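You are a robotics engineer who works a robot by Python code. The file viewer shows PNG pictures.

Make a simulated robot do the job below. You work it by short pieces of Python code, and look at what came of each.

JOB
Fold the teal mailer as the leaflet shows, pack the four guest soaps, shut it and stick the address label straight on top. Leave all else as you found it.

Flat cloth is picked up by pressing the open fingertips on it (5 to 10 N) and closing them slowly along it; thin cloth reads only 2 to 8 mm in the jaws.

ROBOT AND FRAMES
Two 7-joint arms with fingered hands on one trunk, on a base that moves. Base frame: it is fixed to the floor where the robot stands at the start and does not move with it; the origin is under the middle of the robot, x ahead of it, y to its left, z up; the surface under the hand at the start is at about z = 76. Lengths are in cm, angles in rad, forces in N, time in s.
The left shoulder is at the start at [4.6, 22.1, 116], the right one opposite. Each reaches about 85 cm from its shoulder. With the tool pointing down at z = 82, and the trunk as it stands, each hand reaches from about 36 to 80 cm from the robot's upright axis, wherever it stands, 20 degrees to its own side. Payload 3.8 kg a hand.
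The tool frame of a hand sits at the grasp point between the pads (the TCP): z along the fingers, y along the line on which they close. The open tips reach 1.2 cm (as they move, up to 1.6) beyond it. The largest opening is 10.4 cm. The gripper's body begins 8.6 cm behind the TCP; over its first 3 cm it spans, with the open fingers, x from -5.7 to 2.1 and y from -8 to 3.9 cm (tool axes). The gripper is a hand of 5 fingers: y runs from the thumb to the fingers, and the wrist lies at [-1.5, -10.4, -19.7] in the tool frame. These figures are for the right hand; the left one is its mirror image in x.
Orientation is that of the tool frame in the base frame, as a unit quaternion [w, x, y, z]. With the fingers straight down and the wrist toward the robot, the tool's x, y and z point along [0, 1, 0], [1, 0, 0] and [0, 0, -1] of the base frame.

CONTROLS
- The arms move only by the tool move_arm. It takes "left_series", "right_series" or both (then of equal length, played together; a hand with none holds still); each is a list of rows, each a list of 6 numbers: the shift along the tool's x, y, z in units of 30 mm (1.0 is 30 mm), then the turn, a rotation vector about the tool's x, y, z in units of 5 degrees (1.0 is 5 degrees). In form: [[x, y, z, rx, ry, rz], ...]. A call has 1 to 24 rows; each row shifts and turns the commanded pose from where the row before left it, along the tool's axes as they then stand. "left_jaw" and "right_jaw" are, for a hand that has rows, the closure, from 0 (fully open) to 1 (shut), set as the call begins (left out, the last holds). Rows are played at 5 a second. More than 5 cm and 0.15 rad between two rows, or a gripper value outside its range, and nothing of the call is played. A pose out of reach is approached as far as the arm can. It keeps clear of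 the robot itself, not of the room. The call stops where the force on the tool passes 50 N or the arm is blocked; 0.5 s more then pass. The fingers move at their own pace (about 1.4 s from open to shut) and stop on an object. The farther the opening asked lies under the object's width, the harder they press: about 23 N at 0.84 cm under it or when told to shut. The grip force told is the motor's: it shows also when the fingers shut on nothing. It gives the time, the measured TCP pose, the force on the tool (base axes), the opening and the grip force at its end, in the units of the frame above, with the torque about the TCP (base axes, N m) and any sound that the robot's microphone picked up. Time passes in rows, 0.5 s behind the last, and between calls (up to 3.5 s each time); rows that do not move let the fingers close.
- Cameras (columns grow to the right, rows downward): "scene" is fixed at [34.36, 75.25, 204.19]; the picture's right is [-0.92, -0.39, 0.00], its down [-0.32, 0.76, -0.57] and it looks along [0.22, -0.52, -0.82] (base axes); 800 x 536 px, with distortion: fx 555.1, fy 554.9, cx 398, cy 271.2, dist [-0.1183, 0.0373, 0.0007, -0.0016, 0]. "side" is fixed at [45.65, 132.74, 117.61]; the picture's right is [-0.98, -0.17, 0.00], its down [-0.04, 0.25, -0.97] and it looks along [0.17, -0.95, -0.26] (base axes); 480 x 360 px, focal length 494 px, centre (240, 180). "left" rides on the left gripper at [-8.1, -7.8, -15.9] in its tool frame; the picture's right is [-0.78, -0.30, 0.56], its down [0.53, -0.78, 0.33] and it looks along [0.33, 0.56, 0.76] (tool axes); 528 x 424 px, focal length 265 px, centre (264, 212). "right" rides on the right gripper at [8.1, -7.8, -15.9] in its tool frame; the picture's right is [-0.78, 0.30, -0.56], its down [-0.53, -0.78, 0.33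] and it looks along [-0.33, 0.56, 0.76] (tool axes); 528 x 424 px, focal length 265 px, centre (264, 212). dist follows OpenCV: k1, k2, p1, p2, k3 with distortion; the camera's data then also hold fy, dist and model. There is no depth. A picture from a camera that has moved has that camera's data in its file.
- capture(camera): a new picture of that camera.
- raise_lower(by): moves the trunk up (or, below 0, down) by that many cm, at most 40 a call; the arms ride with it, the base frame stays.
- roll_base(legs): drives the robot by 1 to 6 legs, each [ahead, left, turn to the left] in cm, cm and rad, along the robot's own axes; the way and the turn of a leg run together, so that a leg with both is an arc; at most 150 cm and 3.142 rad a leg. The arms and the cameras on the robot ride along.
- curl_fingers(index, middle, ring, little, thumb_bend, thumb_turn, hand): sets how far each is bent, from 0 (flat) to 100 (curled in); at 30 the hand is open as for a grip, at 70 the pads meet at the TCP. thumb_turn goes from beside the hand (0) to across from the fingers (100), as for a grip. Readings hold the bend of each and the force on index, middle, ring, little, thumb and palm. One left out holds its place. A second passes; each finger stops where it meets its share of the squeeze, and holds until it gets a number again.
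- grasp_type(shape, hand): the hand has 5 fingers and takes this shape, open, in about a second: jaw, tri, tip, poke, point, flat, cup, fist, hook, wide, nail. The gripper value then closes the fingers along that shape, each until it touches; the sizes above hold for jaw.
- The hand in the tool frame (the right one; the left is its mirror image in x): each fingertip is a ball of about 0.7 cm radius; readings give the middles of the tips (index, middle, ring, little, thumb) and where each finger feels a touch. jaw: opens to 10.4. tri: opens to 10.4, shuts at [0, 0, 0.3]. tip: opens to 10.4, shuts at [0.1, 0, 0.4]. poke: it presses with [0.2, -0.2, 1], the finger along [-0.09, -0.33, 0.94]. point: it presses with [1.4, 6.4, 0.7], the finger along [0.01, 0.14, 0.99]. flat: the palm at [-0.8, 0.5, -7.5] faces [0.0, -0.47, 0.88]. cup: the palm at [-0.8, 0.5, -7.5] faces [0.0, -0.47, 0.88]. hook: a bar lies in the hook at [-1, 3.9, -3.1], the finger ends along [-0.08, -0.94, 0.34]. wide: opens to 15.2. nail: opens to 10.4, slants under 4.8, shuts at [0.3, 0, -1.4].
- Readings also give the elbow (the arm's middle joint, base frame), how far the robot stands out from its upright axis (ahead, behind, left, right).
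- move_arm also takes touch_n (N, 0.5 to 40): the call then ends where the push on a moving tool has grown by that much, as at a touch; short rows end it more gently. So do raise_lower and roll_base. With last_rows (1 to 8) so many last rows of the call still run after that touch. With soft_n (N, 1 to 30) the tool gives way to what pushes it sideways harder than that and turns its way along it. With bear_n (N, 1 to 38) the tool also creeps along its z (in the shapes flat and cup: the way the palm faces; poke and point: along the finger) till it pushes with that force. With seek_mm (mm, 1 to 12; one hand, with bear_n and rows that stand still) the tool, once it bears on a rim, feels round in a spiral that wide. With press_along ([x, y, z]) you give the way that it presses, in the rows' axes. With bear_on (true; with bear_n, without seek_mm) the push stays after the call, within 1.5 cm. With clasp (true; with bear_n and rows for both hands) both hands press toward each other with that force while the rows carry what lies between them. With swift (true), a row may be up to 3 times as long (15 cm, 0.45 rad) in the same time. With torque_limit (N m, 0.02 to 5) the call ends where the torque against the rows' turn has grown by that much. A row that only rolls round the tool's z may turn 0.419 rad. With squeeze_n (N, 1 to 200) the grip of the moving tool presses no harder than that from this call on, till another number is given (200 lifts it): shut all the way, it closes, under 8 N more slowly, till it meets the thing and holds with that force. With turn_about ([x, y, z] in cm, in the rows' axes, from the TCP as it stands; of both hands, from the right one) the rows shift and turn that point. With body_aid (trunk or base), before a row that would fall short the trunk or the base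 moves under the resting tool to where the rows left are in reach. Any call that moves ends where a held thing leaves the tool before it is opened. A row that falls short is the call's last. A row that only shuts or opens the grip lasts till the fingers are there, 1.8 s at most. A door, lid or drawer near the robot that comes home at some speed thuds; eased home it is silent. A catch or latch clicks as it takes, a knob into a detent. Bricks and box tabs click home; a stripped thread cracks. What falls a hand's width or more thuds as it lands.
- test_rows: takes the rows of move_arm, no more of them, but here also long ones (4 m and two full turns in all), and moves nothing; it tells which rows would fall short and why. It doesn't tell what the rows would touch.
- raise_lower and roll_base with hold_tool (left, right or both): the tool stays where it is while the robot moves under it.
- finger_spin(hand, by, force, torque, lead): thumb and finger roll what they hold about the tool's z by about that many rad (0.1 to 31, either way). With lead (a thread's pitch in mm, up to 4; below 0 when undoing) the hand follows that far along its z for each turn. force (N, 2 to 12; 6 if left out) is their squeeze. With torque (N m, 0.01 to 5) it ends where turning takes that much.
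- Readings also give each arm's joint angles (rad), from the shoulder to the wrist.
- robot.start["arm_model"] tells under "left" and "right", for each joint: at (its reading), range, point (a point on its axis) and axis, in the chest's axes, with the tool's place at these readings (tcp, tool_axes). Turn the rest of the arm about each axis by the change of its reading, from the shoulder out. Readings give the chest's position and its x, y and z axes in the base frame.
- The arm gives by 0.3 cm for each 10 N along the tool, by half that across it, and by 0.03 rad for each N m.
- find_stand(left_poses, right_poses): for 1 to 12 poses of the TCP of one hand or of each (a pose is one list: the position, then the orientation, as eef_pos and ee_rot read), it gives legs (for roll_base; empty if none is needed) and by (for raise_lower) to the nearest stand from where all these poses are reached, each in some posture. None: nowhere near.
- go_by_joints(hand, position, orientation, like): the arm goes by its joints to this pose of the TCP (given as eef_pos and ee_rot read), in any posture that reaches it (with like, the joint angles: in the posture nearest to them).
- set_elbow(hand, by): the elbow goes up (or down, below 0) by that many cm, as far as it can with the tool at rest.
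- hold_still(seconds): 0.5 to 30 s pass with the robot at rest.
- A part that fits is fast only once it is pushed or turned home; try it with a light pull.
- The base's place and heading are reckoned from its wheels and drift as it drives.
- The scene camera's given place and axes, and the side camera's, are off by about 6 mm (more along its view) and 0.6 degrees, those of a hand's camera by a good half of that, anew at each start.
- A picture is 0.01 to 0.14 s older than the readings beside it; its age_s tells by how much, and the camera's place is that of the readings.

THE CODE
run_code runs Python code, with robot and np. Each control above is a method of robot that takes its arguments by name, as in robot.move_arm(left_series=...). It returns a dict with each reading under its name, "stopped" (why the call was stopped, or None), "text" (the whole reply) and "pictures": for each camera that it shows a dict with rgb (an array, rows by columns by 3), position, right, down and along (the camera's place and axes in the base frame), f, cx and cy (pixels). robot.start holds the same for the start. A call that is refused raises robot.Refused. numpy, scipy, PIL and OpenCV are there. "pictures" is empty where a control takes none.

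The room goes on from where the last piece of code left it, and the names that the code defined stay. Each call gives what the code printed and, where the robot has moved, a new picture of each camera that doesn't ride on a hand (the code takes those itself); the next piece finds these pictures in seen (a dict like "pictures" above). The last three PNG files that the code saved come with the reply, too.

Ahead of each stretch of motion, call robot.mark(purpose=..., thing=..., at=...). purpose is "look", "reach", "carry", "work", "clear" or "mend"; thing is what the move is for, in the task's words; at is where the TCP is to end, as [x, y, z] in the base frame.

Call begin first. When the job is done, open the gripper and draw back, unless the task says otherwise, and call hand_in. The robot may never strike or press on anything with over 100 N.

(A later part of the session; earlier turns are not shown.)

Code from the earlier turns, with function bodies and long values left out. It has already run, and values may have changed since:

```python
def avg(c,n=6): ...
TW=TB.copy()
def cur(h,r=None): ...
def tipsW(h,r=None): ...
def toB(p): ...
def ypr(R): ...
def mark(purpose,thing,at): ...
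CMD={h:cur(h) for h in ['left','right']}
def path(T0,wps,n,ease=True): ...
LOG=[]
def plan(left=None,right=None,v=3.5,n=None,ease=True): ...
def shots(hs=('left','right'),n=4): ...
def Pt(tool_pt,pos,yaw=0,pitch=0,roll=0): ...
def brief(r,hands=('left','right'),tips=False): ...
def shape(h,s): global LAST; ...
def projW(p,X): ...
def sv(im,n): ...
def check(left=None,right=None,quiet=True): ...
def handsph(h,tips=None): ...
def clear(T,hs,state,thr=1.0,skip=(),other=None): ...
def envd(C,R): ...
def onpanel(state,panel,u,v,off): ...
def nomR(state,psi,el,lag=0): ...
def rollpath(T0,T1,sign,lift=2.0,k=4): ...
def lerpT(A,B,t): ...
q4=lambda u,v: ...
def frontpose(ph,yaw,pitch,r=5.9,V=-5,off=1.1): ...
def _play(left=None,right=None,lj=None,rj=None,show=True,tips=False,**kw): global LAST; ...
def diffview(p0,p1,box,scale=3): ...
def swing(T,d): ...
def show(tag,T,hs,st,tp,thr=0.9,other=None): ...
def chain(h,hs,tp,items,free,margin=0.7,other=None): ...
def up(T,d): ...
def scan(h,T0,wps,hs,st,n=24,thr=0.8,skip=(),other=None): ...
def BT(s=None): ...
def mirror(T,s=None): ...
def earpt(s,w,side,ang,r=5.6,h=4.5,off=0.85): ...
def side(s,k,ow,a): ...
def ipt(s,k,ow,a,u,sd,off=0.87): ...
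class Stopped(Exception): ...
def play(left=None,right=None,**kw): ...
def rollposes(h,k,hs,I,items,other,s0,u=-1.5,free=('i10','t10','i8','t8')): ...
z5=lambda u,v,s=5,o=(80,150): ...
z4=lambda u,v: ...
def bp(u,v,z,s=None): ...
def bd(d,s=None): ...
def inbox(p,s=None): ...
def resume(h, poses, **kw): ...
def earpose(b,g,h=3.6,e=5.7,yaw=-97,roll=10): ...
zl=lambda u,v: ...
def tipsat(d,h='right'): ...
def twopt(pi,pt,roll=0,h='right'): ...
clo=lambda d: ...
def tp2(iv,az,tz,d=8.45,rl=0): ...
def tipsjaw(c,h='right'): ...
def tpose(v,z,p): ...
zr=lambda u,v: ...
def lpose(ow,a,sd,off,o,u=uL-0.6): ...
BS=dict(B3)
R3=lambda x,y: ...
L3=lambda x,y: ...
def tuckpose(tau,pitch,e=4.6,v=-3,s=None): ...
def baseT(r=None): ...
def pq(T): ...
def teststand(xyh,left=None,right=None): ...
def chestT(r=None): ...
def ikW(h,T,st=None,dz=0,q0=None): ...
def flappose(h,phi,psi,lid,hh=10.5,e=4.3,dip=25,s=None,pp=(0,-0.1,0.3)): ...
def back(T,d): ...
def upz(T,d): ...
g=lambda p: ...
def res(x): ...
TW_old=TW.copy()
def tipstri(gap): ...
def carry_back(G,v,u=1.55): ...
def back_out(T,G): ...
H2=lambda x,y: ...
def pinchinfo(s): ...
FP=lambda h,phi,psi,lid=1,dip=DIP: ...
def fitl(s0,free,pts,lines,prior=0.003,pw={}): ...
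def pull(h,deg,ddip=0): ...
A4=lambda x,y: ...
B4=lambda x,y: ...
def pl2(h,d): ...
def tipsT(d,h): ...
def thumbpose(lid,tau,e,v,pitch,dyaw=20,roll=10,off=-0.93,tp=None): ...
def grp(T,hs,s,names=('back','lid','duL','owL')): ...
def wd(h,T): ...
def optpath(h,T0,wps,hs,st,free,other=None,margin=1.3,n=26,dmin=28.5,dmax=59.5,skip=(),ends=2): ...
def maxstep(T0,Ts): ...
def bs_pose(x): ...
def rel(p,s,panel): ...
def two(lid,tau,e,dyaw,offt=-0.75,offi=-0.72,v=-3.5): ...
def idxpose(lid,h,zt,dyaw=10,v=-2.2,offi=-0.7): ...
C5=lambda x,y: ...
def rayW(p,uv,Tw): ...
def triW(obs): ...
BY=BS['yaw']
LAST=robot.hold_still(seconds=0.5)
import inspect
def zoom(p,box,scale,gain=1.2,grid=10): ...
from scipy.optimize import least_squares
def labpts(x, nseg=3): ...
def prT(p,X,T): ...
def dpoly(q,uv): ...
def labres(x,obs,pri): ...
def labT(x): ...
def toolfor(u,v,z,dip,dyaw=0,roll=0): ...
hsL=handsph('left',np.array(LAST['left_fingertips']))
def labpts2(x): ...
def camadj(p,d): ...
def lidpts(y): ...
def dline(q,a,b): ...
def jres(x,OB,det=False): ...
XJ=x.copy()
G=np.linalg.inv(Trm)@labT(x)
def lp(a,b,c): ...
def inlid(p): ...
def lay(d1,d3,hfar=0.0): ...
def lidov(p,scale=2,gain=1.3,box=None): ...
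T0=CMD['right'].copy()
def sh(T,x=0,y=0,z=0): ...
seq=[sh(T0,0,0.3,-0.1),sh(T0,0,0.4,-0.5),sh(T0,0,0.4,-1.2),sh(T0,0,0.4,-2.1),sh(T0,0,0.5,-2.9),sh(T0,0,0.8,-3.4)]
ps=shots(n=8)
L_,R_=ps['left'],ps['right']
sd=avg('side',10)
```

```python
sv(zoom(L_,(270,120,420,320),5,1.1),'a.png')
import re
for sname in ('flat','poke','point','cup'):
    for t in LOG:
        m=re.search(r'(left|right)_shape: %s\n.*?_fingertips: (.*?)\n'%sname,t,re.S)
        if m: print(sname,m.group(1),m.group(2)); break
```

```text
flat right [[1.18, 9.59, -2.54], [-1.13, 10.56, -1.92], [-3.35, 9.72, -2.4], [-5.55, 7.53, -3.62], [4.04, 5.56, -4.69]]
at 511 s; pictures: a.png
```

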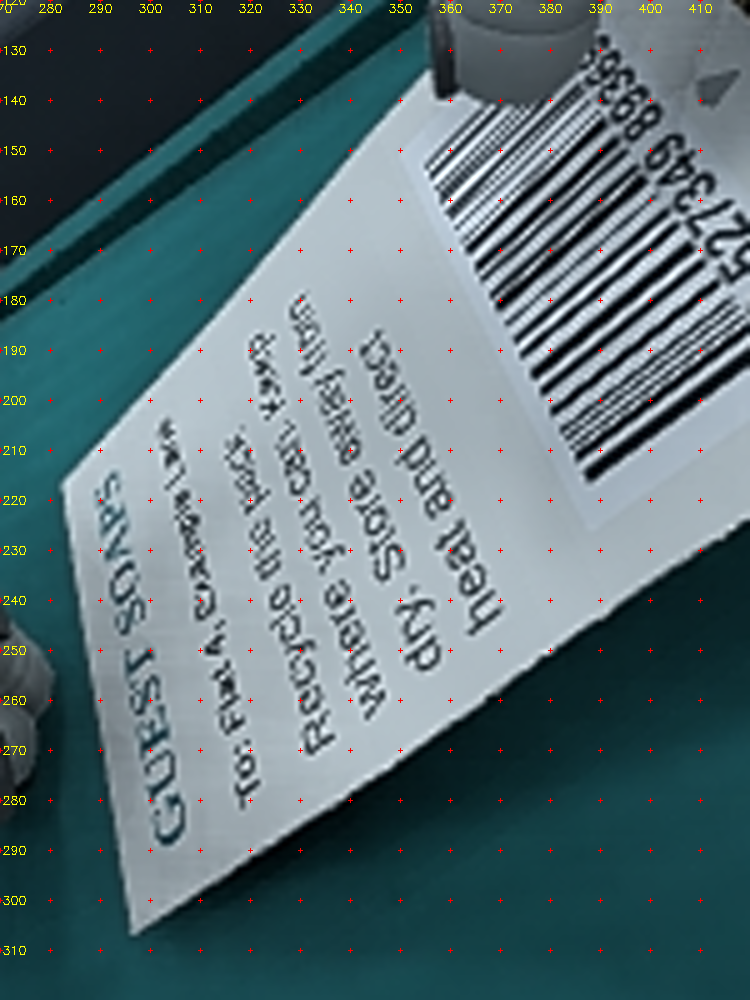

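```python
def fitlab(OBS,x0,fixshape=True):
    def res(y):
        xx=np.r_[y[:8],XJ[8:12]]; A,B=labpts2(xx); r=[]
        for p,cs,es,sg in OBS:
            a=projW(p,A); b=projW(p,B); C={'NL':a[0],'NR':b[0],'FL':a[-1],'FR':b[-1]}
            for k,v in cs.items(): r+=list((C[k]-np.array(v))/sg)
            E={'L':a,'R':b,'N':np.array([a[0],b[0]]),'F':np.array([a[-1],b[-1]])}
            for k,v in es: r.append(dpoly(np.array(v,float),E[k])/sg)
        r.append((y[6]-(y[5]+0.58*(y[7]-y[5])))/3)
        return np.array(r)
    f=least_squares(res,x0,loss='soft_l1'); xx=np.r_[f.x,XJ[8:12]]; A,B=labpts2(xx)
    print(xx[:8].round(2),'res',f.fun.round(1)); print(np.array([inlid(p) for p in A]).round(2)); print(np.array([inlid(p) for p in B]).round(2))
    return xx
La,Ra=camadj(L_,XJ[18:24]),camadj(R_,XJ[24:30])
X2=fitlab([(La,{'NL':(477,186),'NR':(399.3,101.5),'FL':(296.3,307.3),'FR':(282,216.5)},[('L',q) for q in [(428,220),(390,242.5),(360,263.5),(330,284)]]+[('R',q) for q in [(355.5,134),(333,159),(312,184.5),(298,199.5)]]+[('N',(446,151)),('N',(424,127))],0.6),
           (Ra,{'NL':(206,255.3)},[('N',(250,274)),('N',(230,265)),('L',(190,259.5))],1.0)],np.r_[lp(-8,-2,3.5),16.5,0,17,17,17])
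G2=np.linalg.inv(cur('right'))@labT(X2); print(G2.round(3)); print(G.round(3))
```

```text
[  0.55 -17.03  10.61  15.23  -0.02  14.48  16.4   17.26] res [  1.3   0.1  -7.8 -10.7   0.1  -0.5   0.4   0.9  -2.5   0.4  -0.4  -0.2
   2.1   1.   -1.1  -0.2   0.4   0.3  -4.4  -0.4  -1.1  -1.6  -2.4   0.1]
[[-8.29  1.89  3.72]
 [-4.55  1.82  2.64]
 [-3.73  1.8   2.37]
 [ 2.6   1.68  0.2 ]]
[[-8.46 -5.67  3.67]
 [-4.71 -5.75  2.58]
 [-3.9  -5.76  2.32]
 [ 2.43 -5.89  0.15]]
[[ 0.01   0.993  0.12   0.422]
 [ 0.161 -0.12   0.98  -1.395]
 [ 0.987  0.009 -0.161 -0.774]
 [ 0.     0.     0.     1.   ]]
[[-0.001  0.99   0.138  0.265]
 [-0.042 -0.138  0.99  -0.414]
 [ 0.999 -0.005  0.042 -0.766]
 [ 0.     0.     0.     1.   ]]
at 511 s; pictures: none, as the robot has not moved
```

```python
X2=fitlab([(La,{'NL':(477,186),'FL':(296.3,307.3),'FR':(282,216.5)},[('L',q) for q in [(428,220),(390,242.5),(360,263.5),(330,284)]]+[('R',q) for q in [(355.5,134),(333,159),(312,184.5),(298,199.5)]]+[('N',(446,151)),('N',(424,127)),('N',(399.3,101.5))],0.6),
           (Ra,{'NL':(206,255.3)},[('N',(250,274)),('N',(230,265)),('L',(190,259.5))],1.0)],X2[:8])
G=np.linalg.inv(cur('right'))@labT(X2); print(G.round(3))
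hsR=handsph('right')
for d1,d3,h in [(16,20,0),(16,35,0.5),(20,15,0),(24,8,0),(28,3.5,0),(30,2,0),(33,1,0)]:
    T=lay(d1,d3,h); C=hsR[0][:,:3]@T[:3,:3].T+T[:3,3]; Cl=np.array([inlid(c) for c in C]); zz=Cl[:,2]-hsR[0][:,3]; m=Cl[:,0]>-9.8
    i=np.argmin(np.where(m,zz,99))
    print(d1,d3,inlid(T[:3,3]).round(2),ypr(T[:3,:3]).round(1),'wd',round(wd('right',T),1),'low',hsR[1][i],zz[i].round(2),Cl[i].round(1),clear(T,hsR,BS,0.8,('label',)))
flatR=np.array([[1.18,9.59,-2.54],[-1.13,10.56,-1.92],[-3.35,9.72,-2.4],[-5.55,7.53,-3.62],[4.04,5.56,-4.69]]); flatL=flatR*[-1,1,1]
hsF=handsph('left',flatL)
for pit in (14,18,22):
    T=Pt(flatL[1],lp(2.8,-3.2,0.75),BY-90,pit,0)
    print(pit,[inlid(T[:3,:3]@t+T[:3,3]).round(1).tolist() for t in flatL],'wd',round(wd('left',T),1),clear(T,hsF,BS,1.5,('label',),other=(lay(28,3.5),hsR)))
```

```text
[  0.57 -17.04  10.66  15.26  -0.52  15.34  16.82  17.21] res [ 0.3 -0.6  0.9 -0.6 -0.2  0.6 -2.8  0.7  0.1  0.2  0.9  0.4 -1.7 -0.8
  0.7  0.7 -0.9 -4.  -0.6 -0.4 -1.1 -2.   0.1]
[[-8.28  1.88  3.74]
 [-4.56  1.8   2.6 ]
 [-3.74  1.79  2.33]
 [ 2.59  1.67  0.16]]
[[-8.43 -5.69  3.74]
 [-4.7  -5.76  2.61]
 [-3.88 -5.78  2.33]
 [ 2.44 -5.9   0.17]]
[[ 0.009  0.992  0.128  0.41 ]
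 [ 0.147 -0.128  0.981 -1.342]
 [ 0.989  0.01  -0.147 -0.778]
 [ 0.     0.     0.     1.   ]]
16 20 [-4.   -2.57  4.47] [14.1 67.1  6.5] wd 42.9 low t8 1.88 [-6.  -2.3  2.8] {}
16 35 [-3.15 -2.57  6.64] [14.1 67.1  6.5] wd 41.7 low t8 4.05 [-5.1 -2.3  4.9] {}
20 15 [-4.04 -2.57  4.07] [13.6 63.   6.4] wd 42.0 low t10 1.54 [-4.6 -2.4  2.4] {}
24 8 [-4.07 -2.57  3.39] [13.2 59.   6.1] wd 41.4 low t10 0.91 [-4.8 -2.4  1.7] {'lid': 't10 0.5'}
28 3.5 [-3.96 -2.57  3.01] [12.7 55.   5.9] wd 40.7 low t10 0.58 [-4.8 -2.4  1.4] {'lid': 't10 0.2'}
30 2 [-3.88 -2.57  2.9 ] [12.5 53.   5.8] wd 40.3 low t10 0.5 [-4.8 -2.4  1.3] {'lid': 't10 0.1'}
33 1 [-3.75 -2.57  2.9 ] [12.2 50.   5.5] wd 39.8 low t10 0.54 [-4.7 -2.4  1.4] {'lid': 't10 0.2'}
14 [[0.5, -2.1, 1.2], [2.8, -3.2, 0.8], [5.0, -2.3, 1.0], [7.2, 0.2, 1.6], [-2.4, 2.3, 2.4]] wd 54.6 {'back': 'l10 0.7', 'lid': 'm10 -0.2', 'other': 'i8-i10 2.6'}
18 [[0.5, -2.1, 1.1], [2.8, -3.2, 0.8], [5.0, -2.2, 0.9], [7.2, 0.2, 1.3], [-2.4, 2.4, 2.0]] wd 55.3 {'back': 'l10 0.5', 'lid': 'm10 -0.2', 'duL': 't2 1.1', 'owL': 't2 1.1', 'spL': 't2 0.9', 'iwL': 't2 0.9', 'other': 'i8-i10 2.7'}
22 [[0.5, -2.1, 1.0], [2.8, -3.2, 0.8], [5.0, -2.2, 0.8], [7.2, 0.3, 1.1], [-2.4, 2.4, 1.6]] wd 56.1 {'back': 'l10 0.3', 'lid': 'm10 -0.2', 'beL': 't2 1.1', 'duL': 't2 0.1', 'owL': 't2 0.1', 'spL': 't2 -0.1', 'iwL': 't2 -0.1', 'other': 'i8-i10 2.8'}
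at 511 s; pictures: none, as the robot has not moved
```

```python
TF=Pt(flatL[1],lp(2.8,-3.2,0.75),BY-90,14,0)      # pads on the label
TS=TF.copy(); TS[:3,3]=lp(*(inlid(TF[:3,3])+[0,-1.0,7.3]))
print(inlid(TF[:3,3]).round(1),inlid(TS[:3,3]).round(1))
Tu=CMD['left'].copy(); Tu[:3,3]=lp(3.8,-1.2,3.2)
pl=plan(left=[Tu,TS],n=6)
print([clear(T,hsL,BS,0.5,('label',),other=(cur('right'),hsR)) for T in pl['left']], clear(TS,hsF,BS,1.5,('label',),other=(cur('right'),hsR)))
mark('mend','address label',TS[:3,3])
r=play(**pl,squeeze_n=200)
shape('left','flat')
CMD['left']=cur('left')
print([inlid(p).round(1).tolist() for p in tipsW('left')])
ps=shots(n=6)
sv(lidov(camadj(ps['left'],XJ[18:24])),'a.png'); sv(lidov(camadj(ps['right'],XJ[24:30]),gain=1.7),'b.png')
```

```text
[ 1.5  6.6 -3.5] [1.5 5.6 3.8]
[{}, {}, {}, {}, {}, {}] {}
t 512.8 stopped: 
  left W [ 7.88 -7.02 10.65] ypr [-72.9  13.9   0.1] F [0.4 0.2 0.2] gap 0.0 tip ff [0.0, 0.0, 0.0, 0.0, 0.0, 0.1] elb [-28.  11.  24.]
t 513.8 stopped: 
  left W [ 7.89 -7.05 10.64] ypr [-72.9  13.9   0.1] F [ 0.5 -0.9 -0.1] gap 9.6 flat ff [0.1, 0.0, 0.0, 0.1, 0.0, 0.0] elb [-28.  10.  24.]
    tipsW [[9.28, -15.54, 14.84], [11.99, -15.61, 14.27], [13.61, -14.15, 14.64], [14.84, -10.99, 14.97], [4.74, -12.23, 16.03]] 
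    tool [[-1.16, 9.28, -2.03], [1.41, 9.98, -1.27], [3.38, 9.18, -1.84], [5.49, 6.68, -2.8], [-4.53, 5.2, -4.27]]
[[0.5, -3.0, 7.7], [3.1, -3.8, 7.0], [5.1, -2.9, 7.3], [7.2, -0.2, 7.6], [-2.8, 1.5, 9.0]]
at 514 s; pictures: scene, side, a.png, b.png
```

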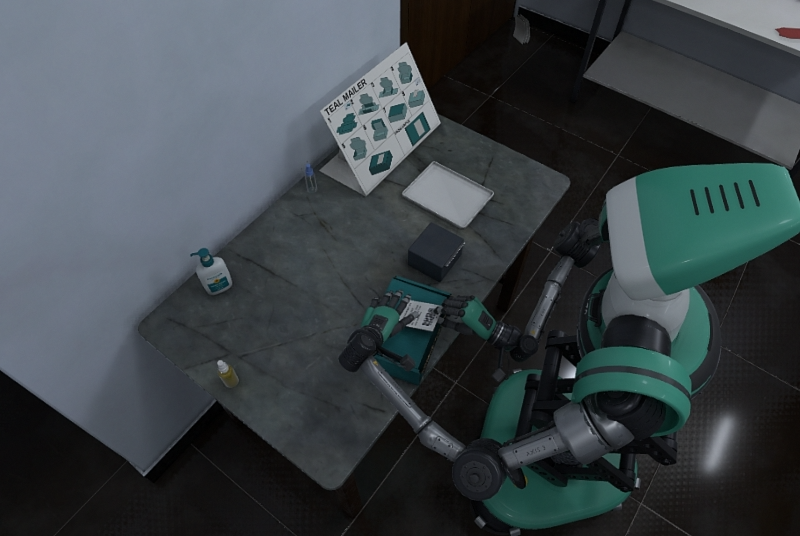

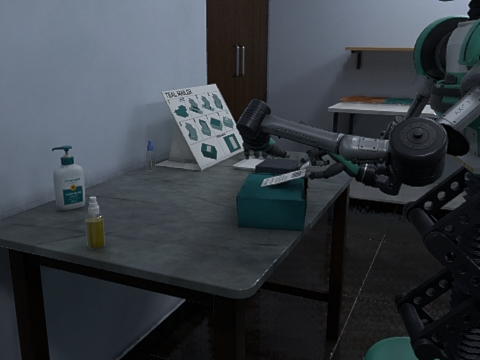

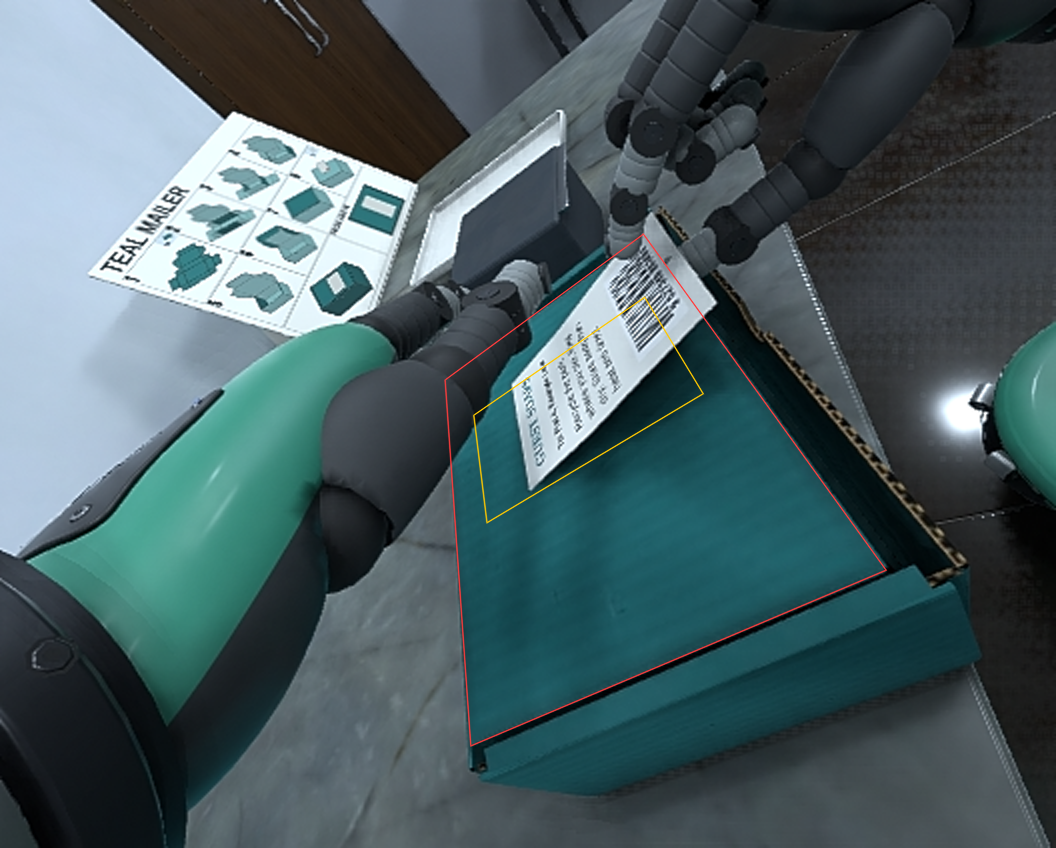

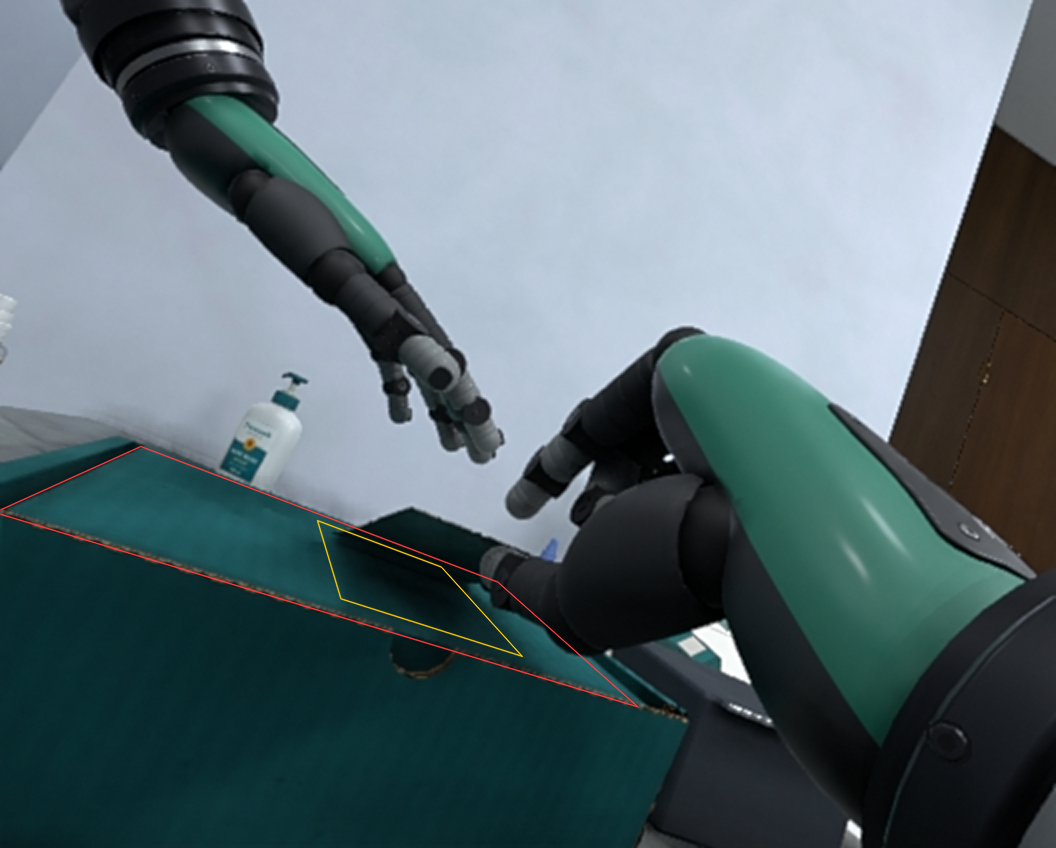

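```python
LAST=robot.hold_still(seconds=0.5); brief(LAST,('left','right'),True)
ps=shots(n=8); L_,R_=ps['left'],ps['right']
sv(zoom(L_,(245,100,370,255),7,1.1),'a.png'); sv(zoom(R_,(150,220,300,330),6,2.2),'b.png')
```

```text
t 514.3 stopped: 
  left W [ 7.89 -7.04 10.63] ypr [-72.9  13.9   0.1] F [-0.3 -0.2  0.2] gap 9.6 flat ff [0.0, 0.0, 0.0, 0.0, 0.0, 0.0] elb [-28.  10.  24.]
    tipsW [[9.34, -15.78, 15.42], [11.88, -16.13, 15.02], [13.74, -14.56, 15.3], [15.03, -11.71, 15.91], [5.32, -12.32, 16.51]] 
    tool [[-1.18, 9.67, -2.54], [1.15, 10.63, -1.89], [3.39, 9.77, -2.39], [5.46, 7.64, -3.54], [-4.0, 5.58, -4.68]]
     left_mean force [-0.24, -0.18, 0.29]
  right W [  1.81 -17.18  11.48] ypr [13.  66.   6.5] F [-0.7 -0.6 -0.1] gap 1.0 tip ff [0.1, 0.1, 0.0, 0.0, 0.8, 0.0] elb [-16. -56.  14.]
    tipsW [[2.61, -16.92, 12.36], [-2.28, -19.11, 12.91], [-2.81, -20.97, 12.74], [-3.14, -22.15, 12.79], [1.42, -17.14, 9.99]] 
    tool [[0.17, 1.13, 0.41], [-0.79, -0.4, -4.66], [-2.5, -0.75, -5.52], [-3.56, -0.84, -6.13], [-0.04, -1.52, 0.27]]
     right_mean force [-0.04, -0.02, -0.08]
     right_touch [None, None, None, None, [0.04, -0.77, 0.31]]
at 514 s; pictures: scene, side, a.png, b.png
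```

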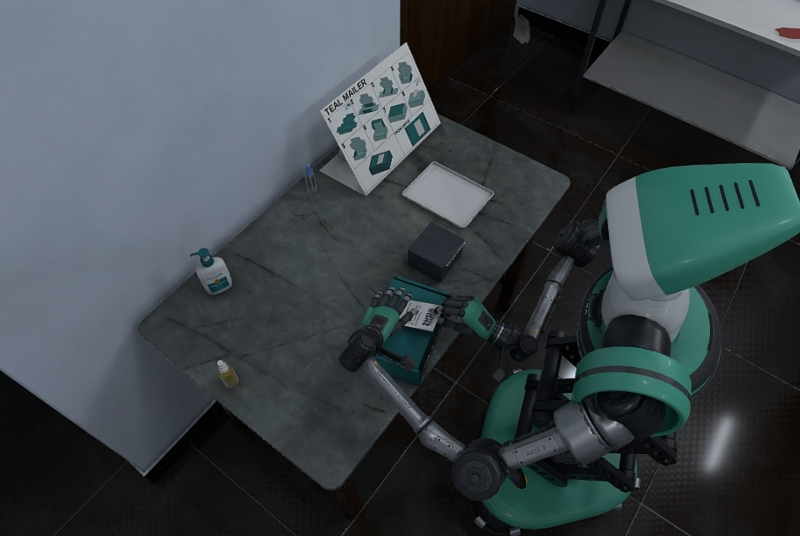

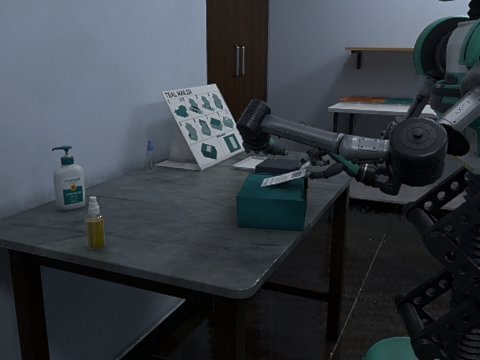

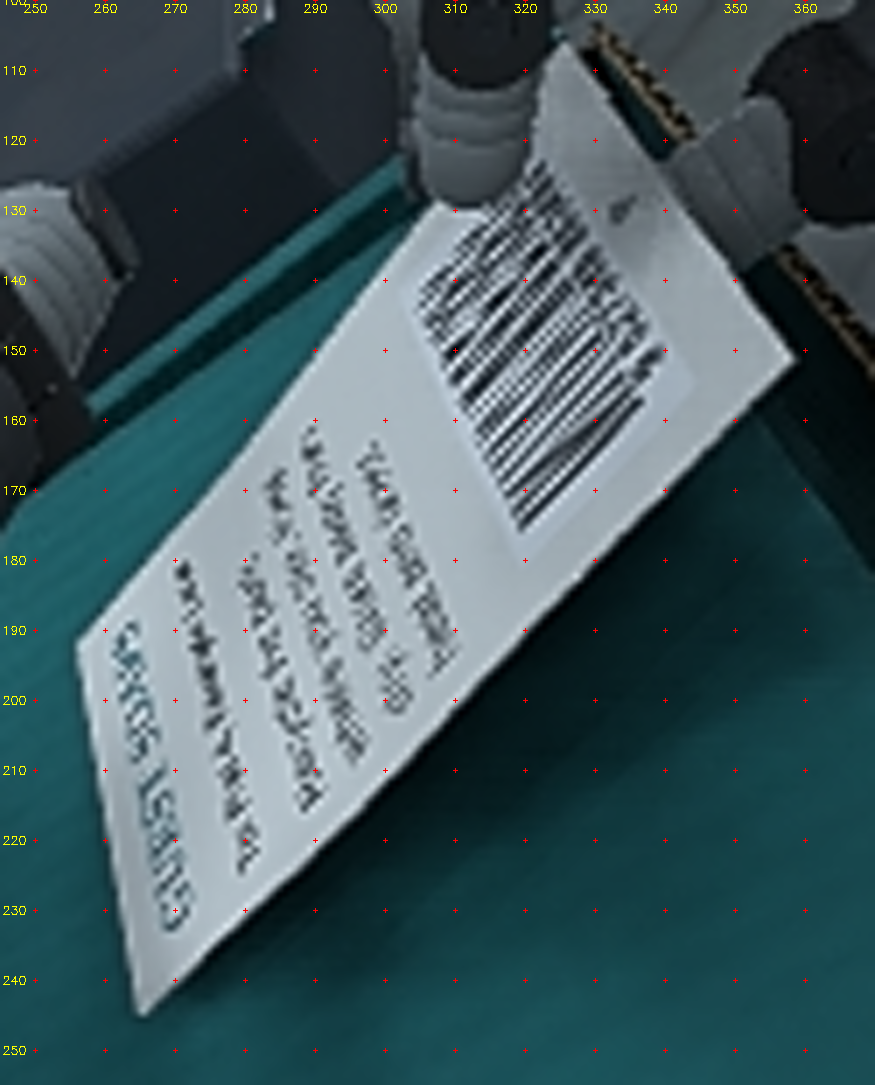

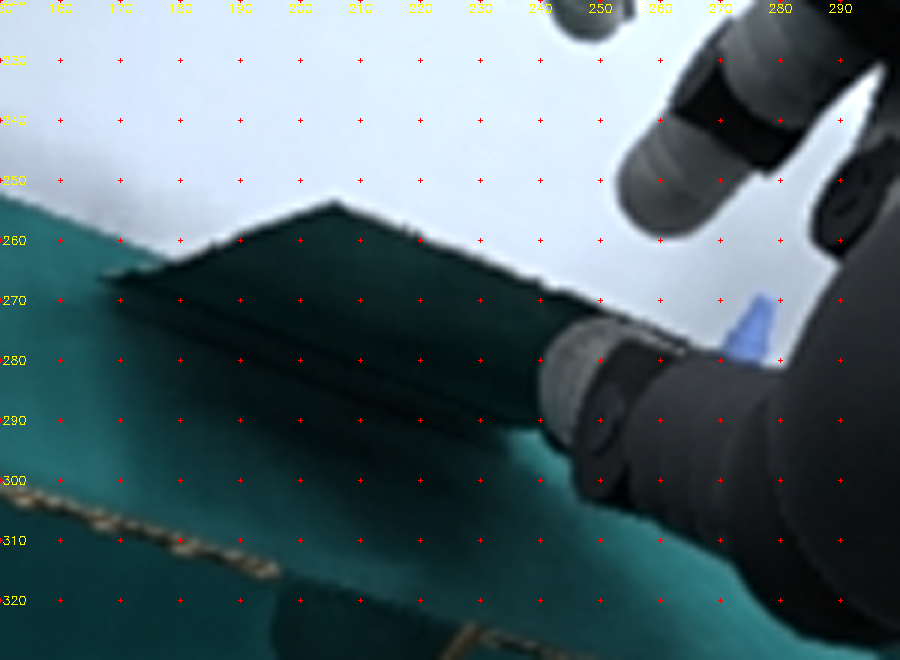

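```python
La,Ra=camadj(L_,XJ[18:24]),camadj(R_,XJ[24:30])
X2=fitlab([(La,{'NL':(358.7,151.3),'NR':(325.5,105.5),'FL':(265,245.4),'FR':(255.7,192)},[('L',q) for q in [(340,170.3),(320,191.5),(300,212.5),(280,231.5)]]+[('R',q) for q in [(307,129),(290,150.5),(278,166.5),(266,181)]]+[('N',(350,139)),('N',(340,124))],0.6),
           (Ra,{'NL':(205.5,253.5),'FL':(166.5,266.3)},[('N',(250,270.5)),('N',(230,262.5)),('L',(190,259.5))],1.0)],X2[:8])
G=np.linalg.inv(cur('right'))@labT(X2); print(G.round(3))
hsR=handsph('right'); hsF=handsph('left'); flatL=np.array(LAST['left_fingertips'])
CMD['right']=cur('right'); CMD['left']=cur('left')
d1=X2[5]+1.65
Ta=lay(d1,d1+19,0.5); Ta[:3,3]+=lp(-2.3,0,0)-lp(0,0,0)
key=[Ta,lay(d1,d1+19,0.6),lay(d1,d1+18,0),lay(20,22),lay(24,12),lay(27,4.5)]
pr=path(CMD['right'],key,18)
TF=Pt(flatL[1],lp(3.0,-3.0,0.75),BY-90,14,0); TH=upz(TF,2.0)
pl_=[CMD['left'].copy()]*8+path(CMD['left'],[TH],10)
for a,b in zip(pl_,pr): print(inlid(a[:3,:3]@flatL[1]+a[:3,3]).round(1),inlid(b[:3,3]).round(2),round(ypr(b[:3,:3])[1],1),clear(a,hsF,BS,0.8,('label',),other=(b,hsR)),clear(b,hsR,BS,0.5,('label',)))
print(check(left=pl_,right=pr),maxstep(CMD['right'],pr))
```

```text
[  0.85 -16.96  10.79  14.94  -0.75  19.72  18.19  15.82] res [-0.5 -1.6 -0.3 -0.9  0.9 -0.3  0.2  0.1 -0.   0.5 -0.9 -0.4  0.6  1.
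 -0.8 -1.1 -0.2  1.1 -3.4 -0.2 -3.3  0.1 -2.3 -2.1 -0.9  0.2]
[[-7.98  1.88  3.85]
 [-4.35  1.79  2.42]
 [-3.55  1.77  2.13]
 [ 2.83  1.62  0.12]]
[[-8.15 -5.69  3.88]
 [-4.52 -5.78  2.46]
 [-3.71 -5.8   2.17]
 [ 2.66 -5.95  0.16]]
[[-0.006  0.991  0.132  0.351]
 [ 0.073 -0.131  0.989 -1.032]
 [ 0.997  0.016 -0.072 -0.513]
 [ 0.     0.     0.     1.   ]]
[ 2.9 -4.3  7.8] [-7.12 -2.41  4.79] 66.0 {} {}
[ 2.9 -4.3  7.8] [-6.95 -2.42  5.34] 66.0 {} {}
[ 2.9 -4.3  7.8] [-6.64 -2.44  6.05] 66.0 {} {}
[ 2.9 -4.3  7.8] [-6.23 -2.45  6.7 ] 66.0 {} {}
[ 2.9 -4.3  7.8] [-5.66 -2.47  7.22] 66.0 {} {}
[ 2.9 -4.3  7.8] [-4.92 -2.48  7.41] 66.0 {} {}
[ 2.9 -4.3  7.8] [-4.14 -2.48  7.44] 66.0 {} {}
[ 2.9 -4.3  7.8] [-3.37 -2.48  7.46] 66.0 {'other': 'i10-i10 1.6'} {}
[ 2.9 -4.2  7.5] [-2.99 -2.47  7.11] 66.0 {'other': 'i10-i10 1.3'} {}
[ 2.9 -4.1  7.1] [-3.18 -2.48  6.36] 66.3 {'other': 'i10-i10 1.5'} {}
[ 2.9 -4.   6.5] [-3.6  -2.48  5.72] 66.7 {'other': 'i10-i10 1.9'} {}
[ 2.9 -3.8  5.9] [-4.06 -2.47  5.09] 67.1 {} {}
[ 3.  -3.7  5.3] [-4.26 -2.47  4.56] 66.4 {} {}
[ 3.  -3.5  4.6] [-4.36 -2.47  4.21] 64.9 {} {}
[ 3.  -3.3  4. ] [-4.4  -2.47  3.87] 63.5 {} {}
[ 3.  -3.2  3.4] [-4.41 -2.48  3.49] 62.0 {} {}
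[ 3.  -3.1  3. ] [-4.42 -2.47  3.21] 60.9 {} {}
[ 3.1 -3.   2.7] [-4.42 -2.47  3.07] 60.3 {} {'lid': 't10 0.4'}
True (np.float64(1.4790310307618733), np.float64(0.7744112660782775))
at 514 s; pictures: scene, side
```

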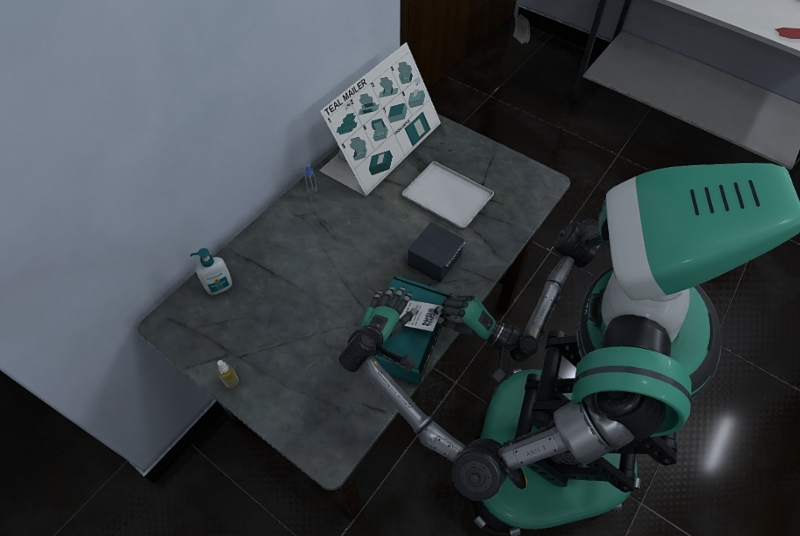

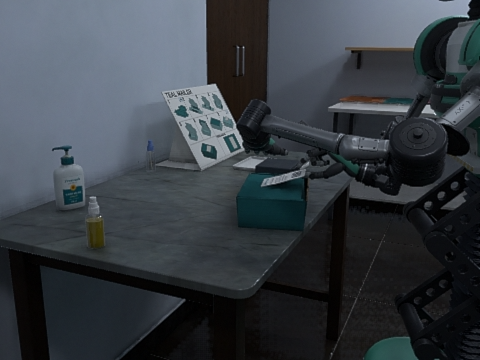

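```python
mark('mend','address label',pr[-1][:3,3])
try:
    r=play(left=pl_,right=pr,touch_n=5)
except Exception as e: print('EXC',e)
print([inlid(p).round(1).tolist() for p in tipsW('left')],inlid(cur('right')[:3,3]).round(2))
ps=shots(n=8)
sv(lidov(camadj(ps['left'],XJ[18:24])),'a.png'); sv(lidov(camadj(ps['right'],XJ[24:30]),gain=1.7),'b.png')
```

```text
t 519.6 stopped: 
  left W [ 7.66 -5.81  5.56] ypr [-73.   14.1  -0.4] F [-0.1  0.2 -0.5] gap 9.6 flat ff [0.1, 0.0, 0.0, 0.0, 0.0, 0.0] elb [-28.   9.  23.]
  right W [  4.5  -16.54  10.22] ypr [13.3 60.4  6.3] F [-0.3 -0.4 -0.1] gap 1.17 tip ff [0.0, 0.1, 0.1, 0.1, 0.6, 0.0] elb [-15. -56.  15.]
     right_touch [None, None, None, None, [0.08, -0.91, 0.21]]
[[0.6, -1.9, 3.2], [2.9, -3.0, 2.7], [5.1, -2.0, 2.9], [7.2, 0.4, 3.5], [-2.2, 2.4, 4.5]] [-4.47 -2.54  3.18]
at 520 s; pictures: scene, side, a.png, b.png
```

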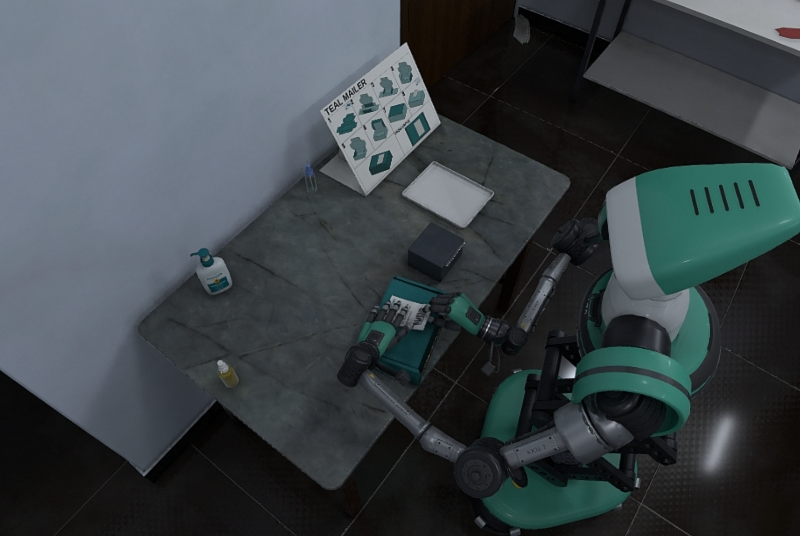

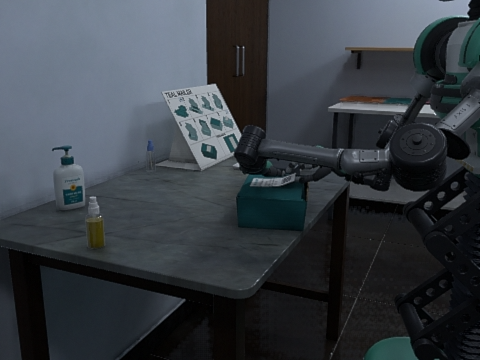

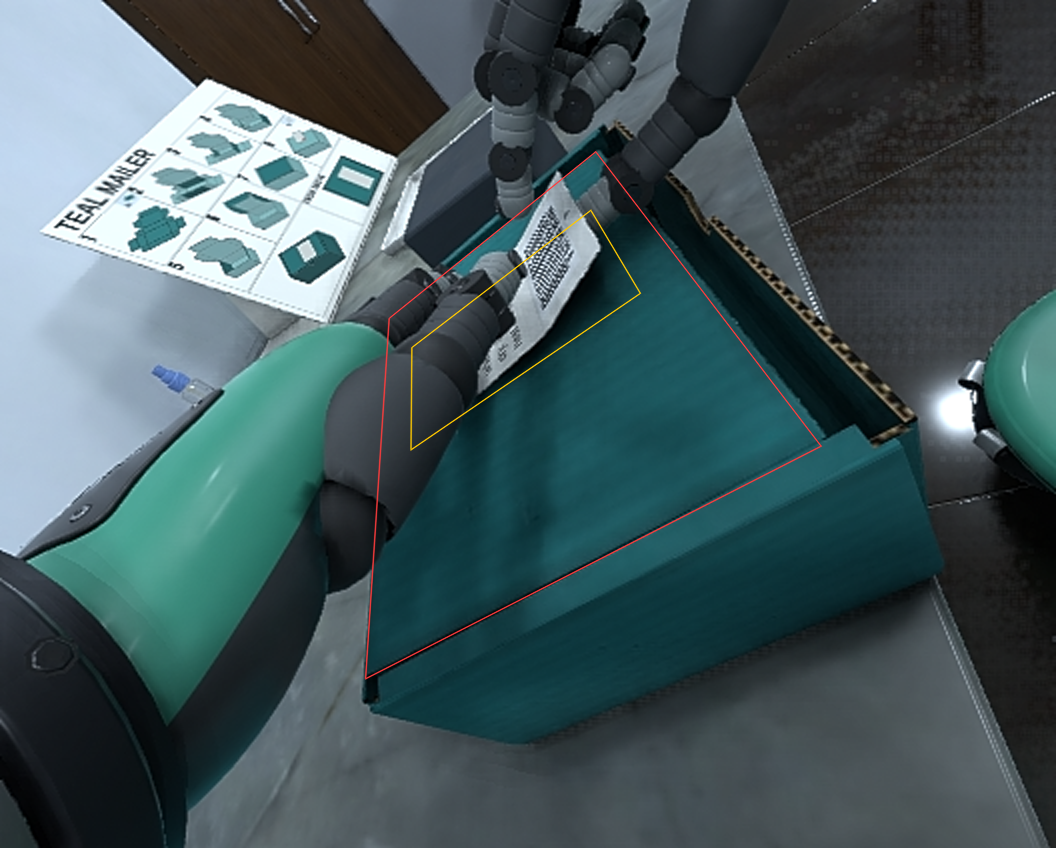

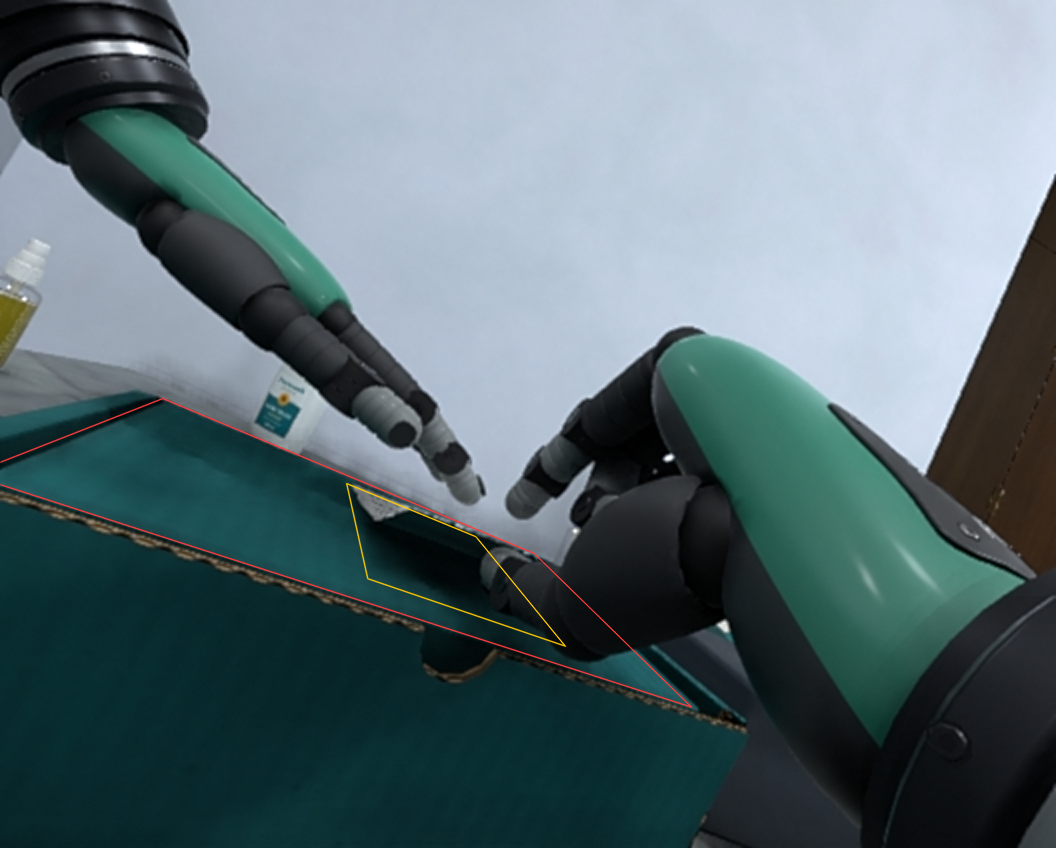

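```python
L_,R_=ps['left'],ps['right']; sc=avg('scene',10); sd=avg('side',10)
sv(zoom(L_,(225,75,330,210),7,1.3),'a.png'); sv(zoom(R_,(160,225,290,300),8,2.2),'b.png')
a=zoom(sc,(370,270,460,340),10,1.3); b=zoom(sd,(230,160,320,200),10,1.3)
sv(np.vstack([a,b]),'c.png')
```

```text
at 520 s; pictures: a.png, b.png, c.png
```

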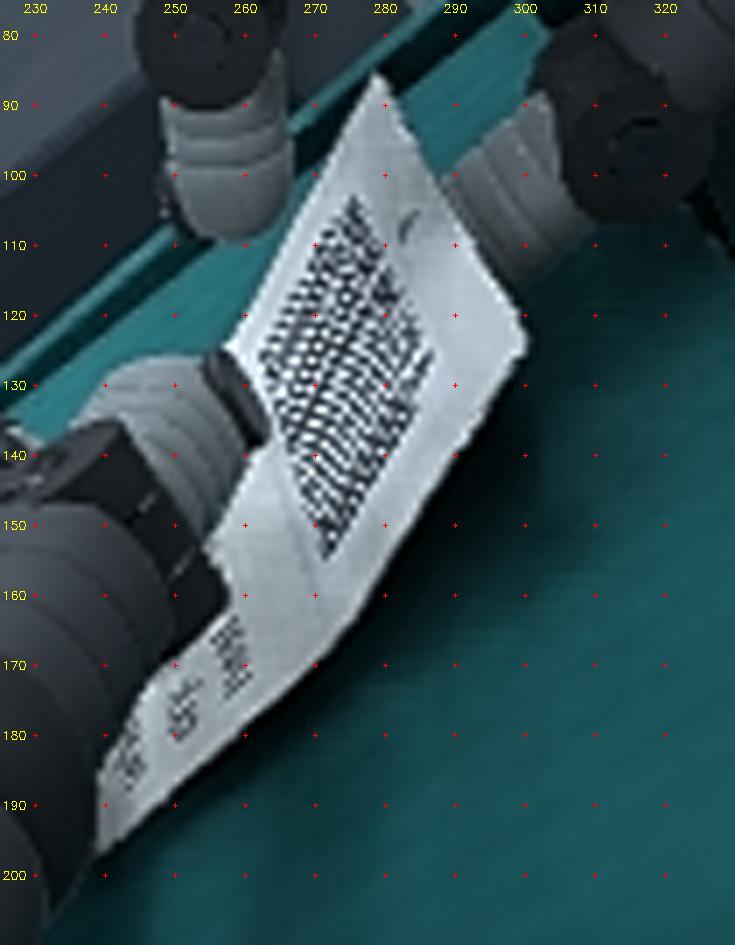

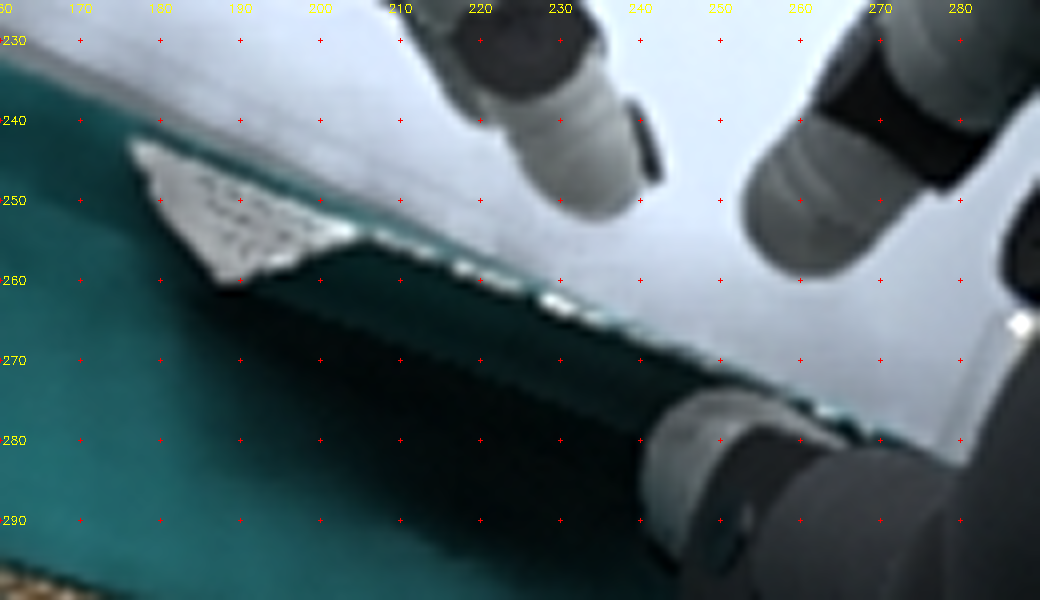

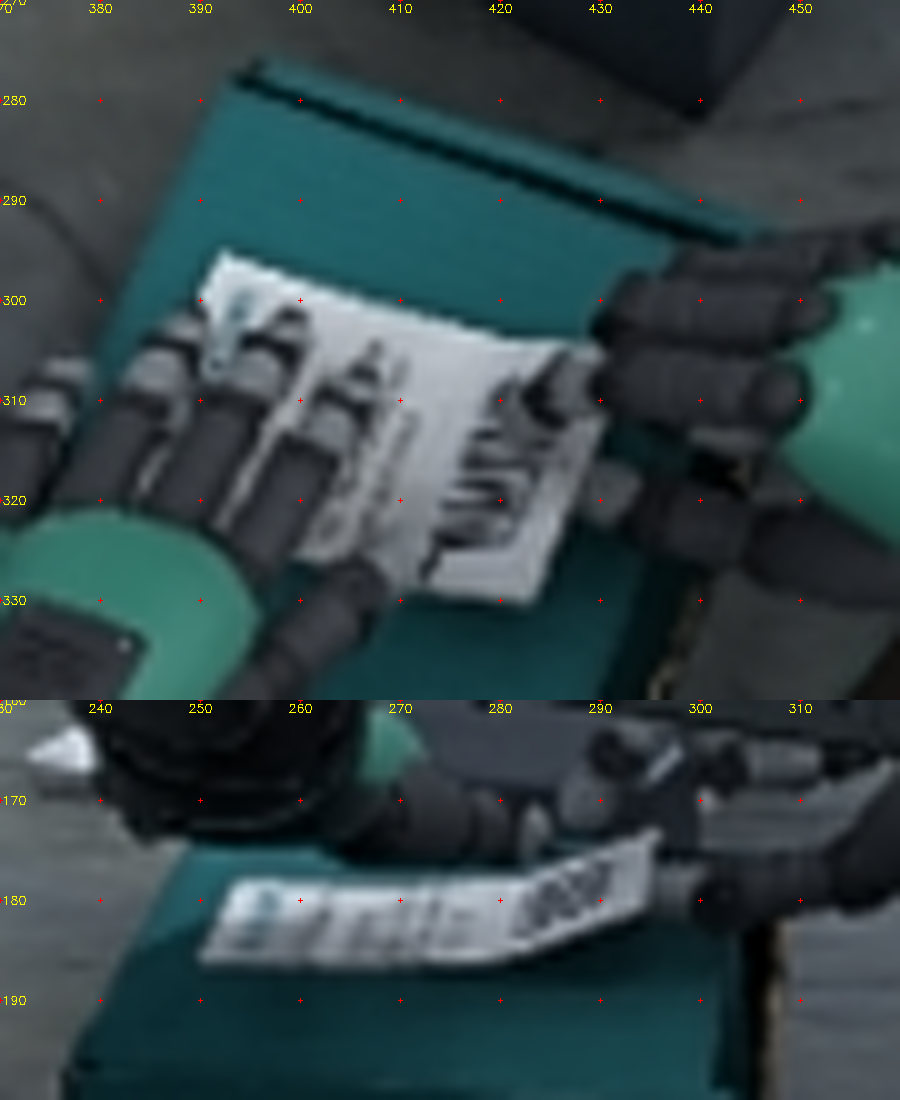

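```python
OB2=[(L_,TW,{'NL':(300.7,124),'NR':(278.8,84.7)},
     [('L',q) for q in [(290,140.5),(276,163),(270,170),(255,182.7),(240,196.5)]]+[('R',q) for q in [(267,105.5),(257.5,124)]]+[('N',(288,103)),('N',(297,117))],
     [('F',(329.5,106.5)),('F',(370,165)),('F',(411,218)),('L',(183.5,338.5)),('L',(300,280)),('B',(183.5,338)),('B',(186,285))],(0.3,0.35)),
    (R_,TW,{'NL':(205.5,254),'FL':(175.8,242.3)},[('L',(188,261)),('L',(180,251)),('N',(250,270.5))],
     [('B',(160,231.5)),('B',(200,248.5)),('B',(280,283.5))],(0.3,0.35)),
    (sc,TW_old,{'NL':(423.6,330.5),'FR':(392,294.8)},[('L',(400,326)),('L',(412,329)),('R',(405,300)),('R',(420,303.8)),('F',(389.7,300))],
     [('B',(392.3,278.5)),('B',(380,303)),('R',(393,278.5)),('R',(443,295)),('F',(430,339))],(0.8,0.4)),
    (sd,TW_old,{'NR':(295.5,172.5),'FL':(249.7,186.5),'FR':(253,177.7)},[('L',(279,186.5)),('R',(281,177.5))],[('B',(248,174)),('B',(238,195))],(0.8,0.4))]
x0=XJ.copy(); x0[:8]=np.r_[lp(-5.3,-2,2.3),16.5,0,25,12,3]
def jres2(x): return np.r_[jres(x,OB2),(x[8:12]-XJ[8:12])/0.1,(x[12:15]-XJ[12:15])/0.15,(x[15:18]-XJ[15:18])/0.4,(x[18:]-XJ[18:])/0.2]
f=least_squares(jres2,x0,loss='soft_l1'); x=f.x
print(x[:12].round(2)); print('lid',x[12:18].round(2))
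for o in jres(x,OB2,True): print(o)
A,B=labpts2(x[:12]); print(np.array([inlid(p) for p in A]).round(2)); print(np.array([inlid(p) for p in B]).round(2))
```

```text
[  3.41 -16.46   9.46  16.21  -1.7   24.1    7.65   2.54   3.89   0.86
  11.47   7.53]
lid [  8.03 -12.85   7.2   16.35  -1.66  -0.44]
[-0.1 -0.4 -1.4 -0.2  0.3  0.2  1.3  1.3 -1.2  0.1 -0.4 -0.9  0.4 -5.3
  0.1  0.2 -0.   0.3 -0.5  1.1  0.1 -0.3 -0.7  0.4 -0.4  0.4]
[ 0.  -0.  -0.1  0.2 -1.  -0.8 -1.2  0.5  0.1 -1.9  0.3  0.1  0.6 -1.3
  0.   0.1]
[-0.8 -0.5 -0.   0.8 -0.4 -0.2 -1.1 -0.2 -0.2  0.2  0.8 -0.3 -1.7 -0.1
 -0.4  0.1  0.1  0.3  0.3 -0.3]
[-0.6 -0.1  0.  -0.2  0.5  0.7 -0.7  0.4  1.  -0.9  0.2  0.9 -0.2  0.5
  0.1  0.2]
[[-5.54  1.62  2.39]
 [-2.04  1.61  0.7 ]
 [-1.19  1.62  0.56]
 [ 5.52  1.66  0.07]]
[[-5.48 -5.92  2.53]
 [-1.98 -5.92  0.84]
 [-1.13 -5.91  0.7 ]
 [ 5.58 -5.87  0.21]]
at 520 s; pictures: none, as the robot has not moved
```

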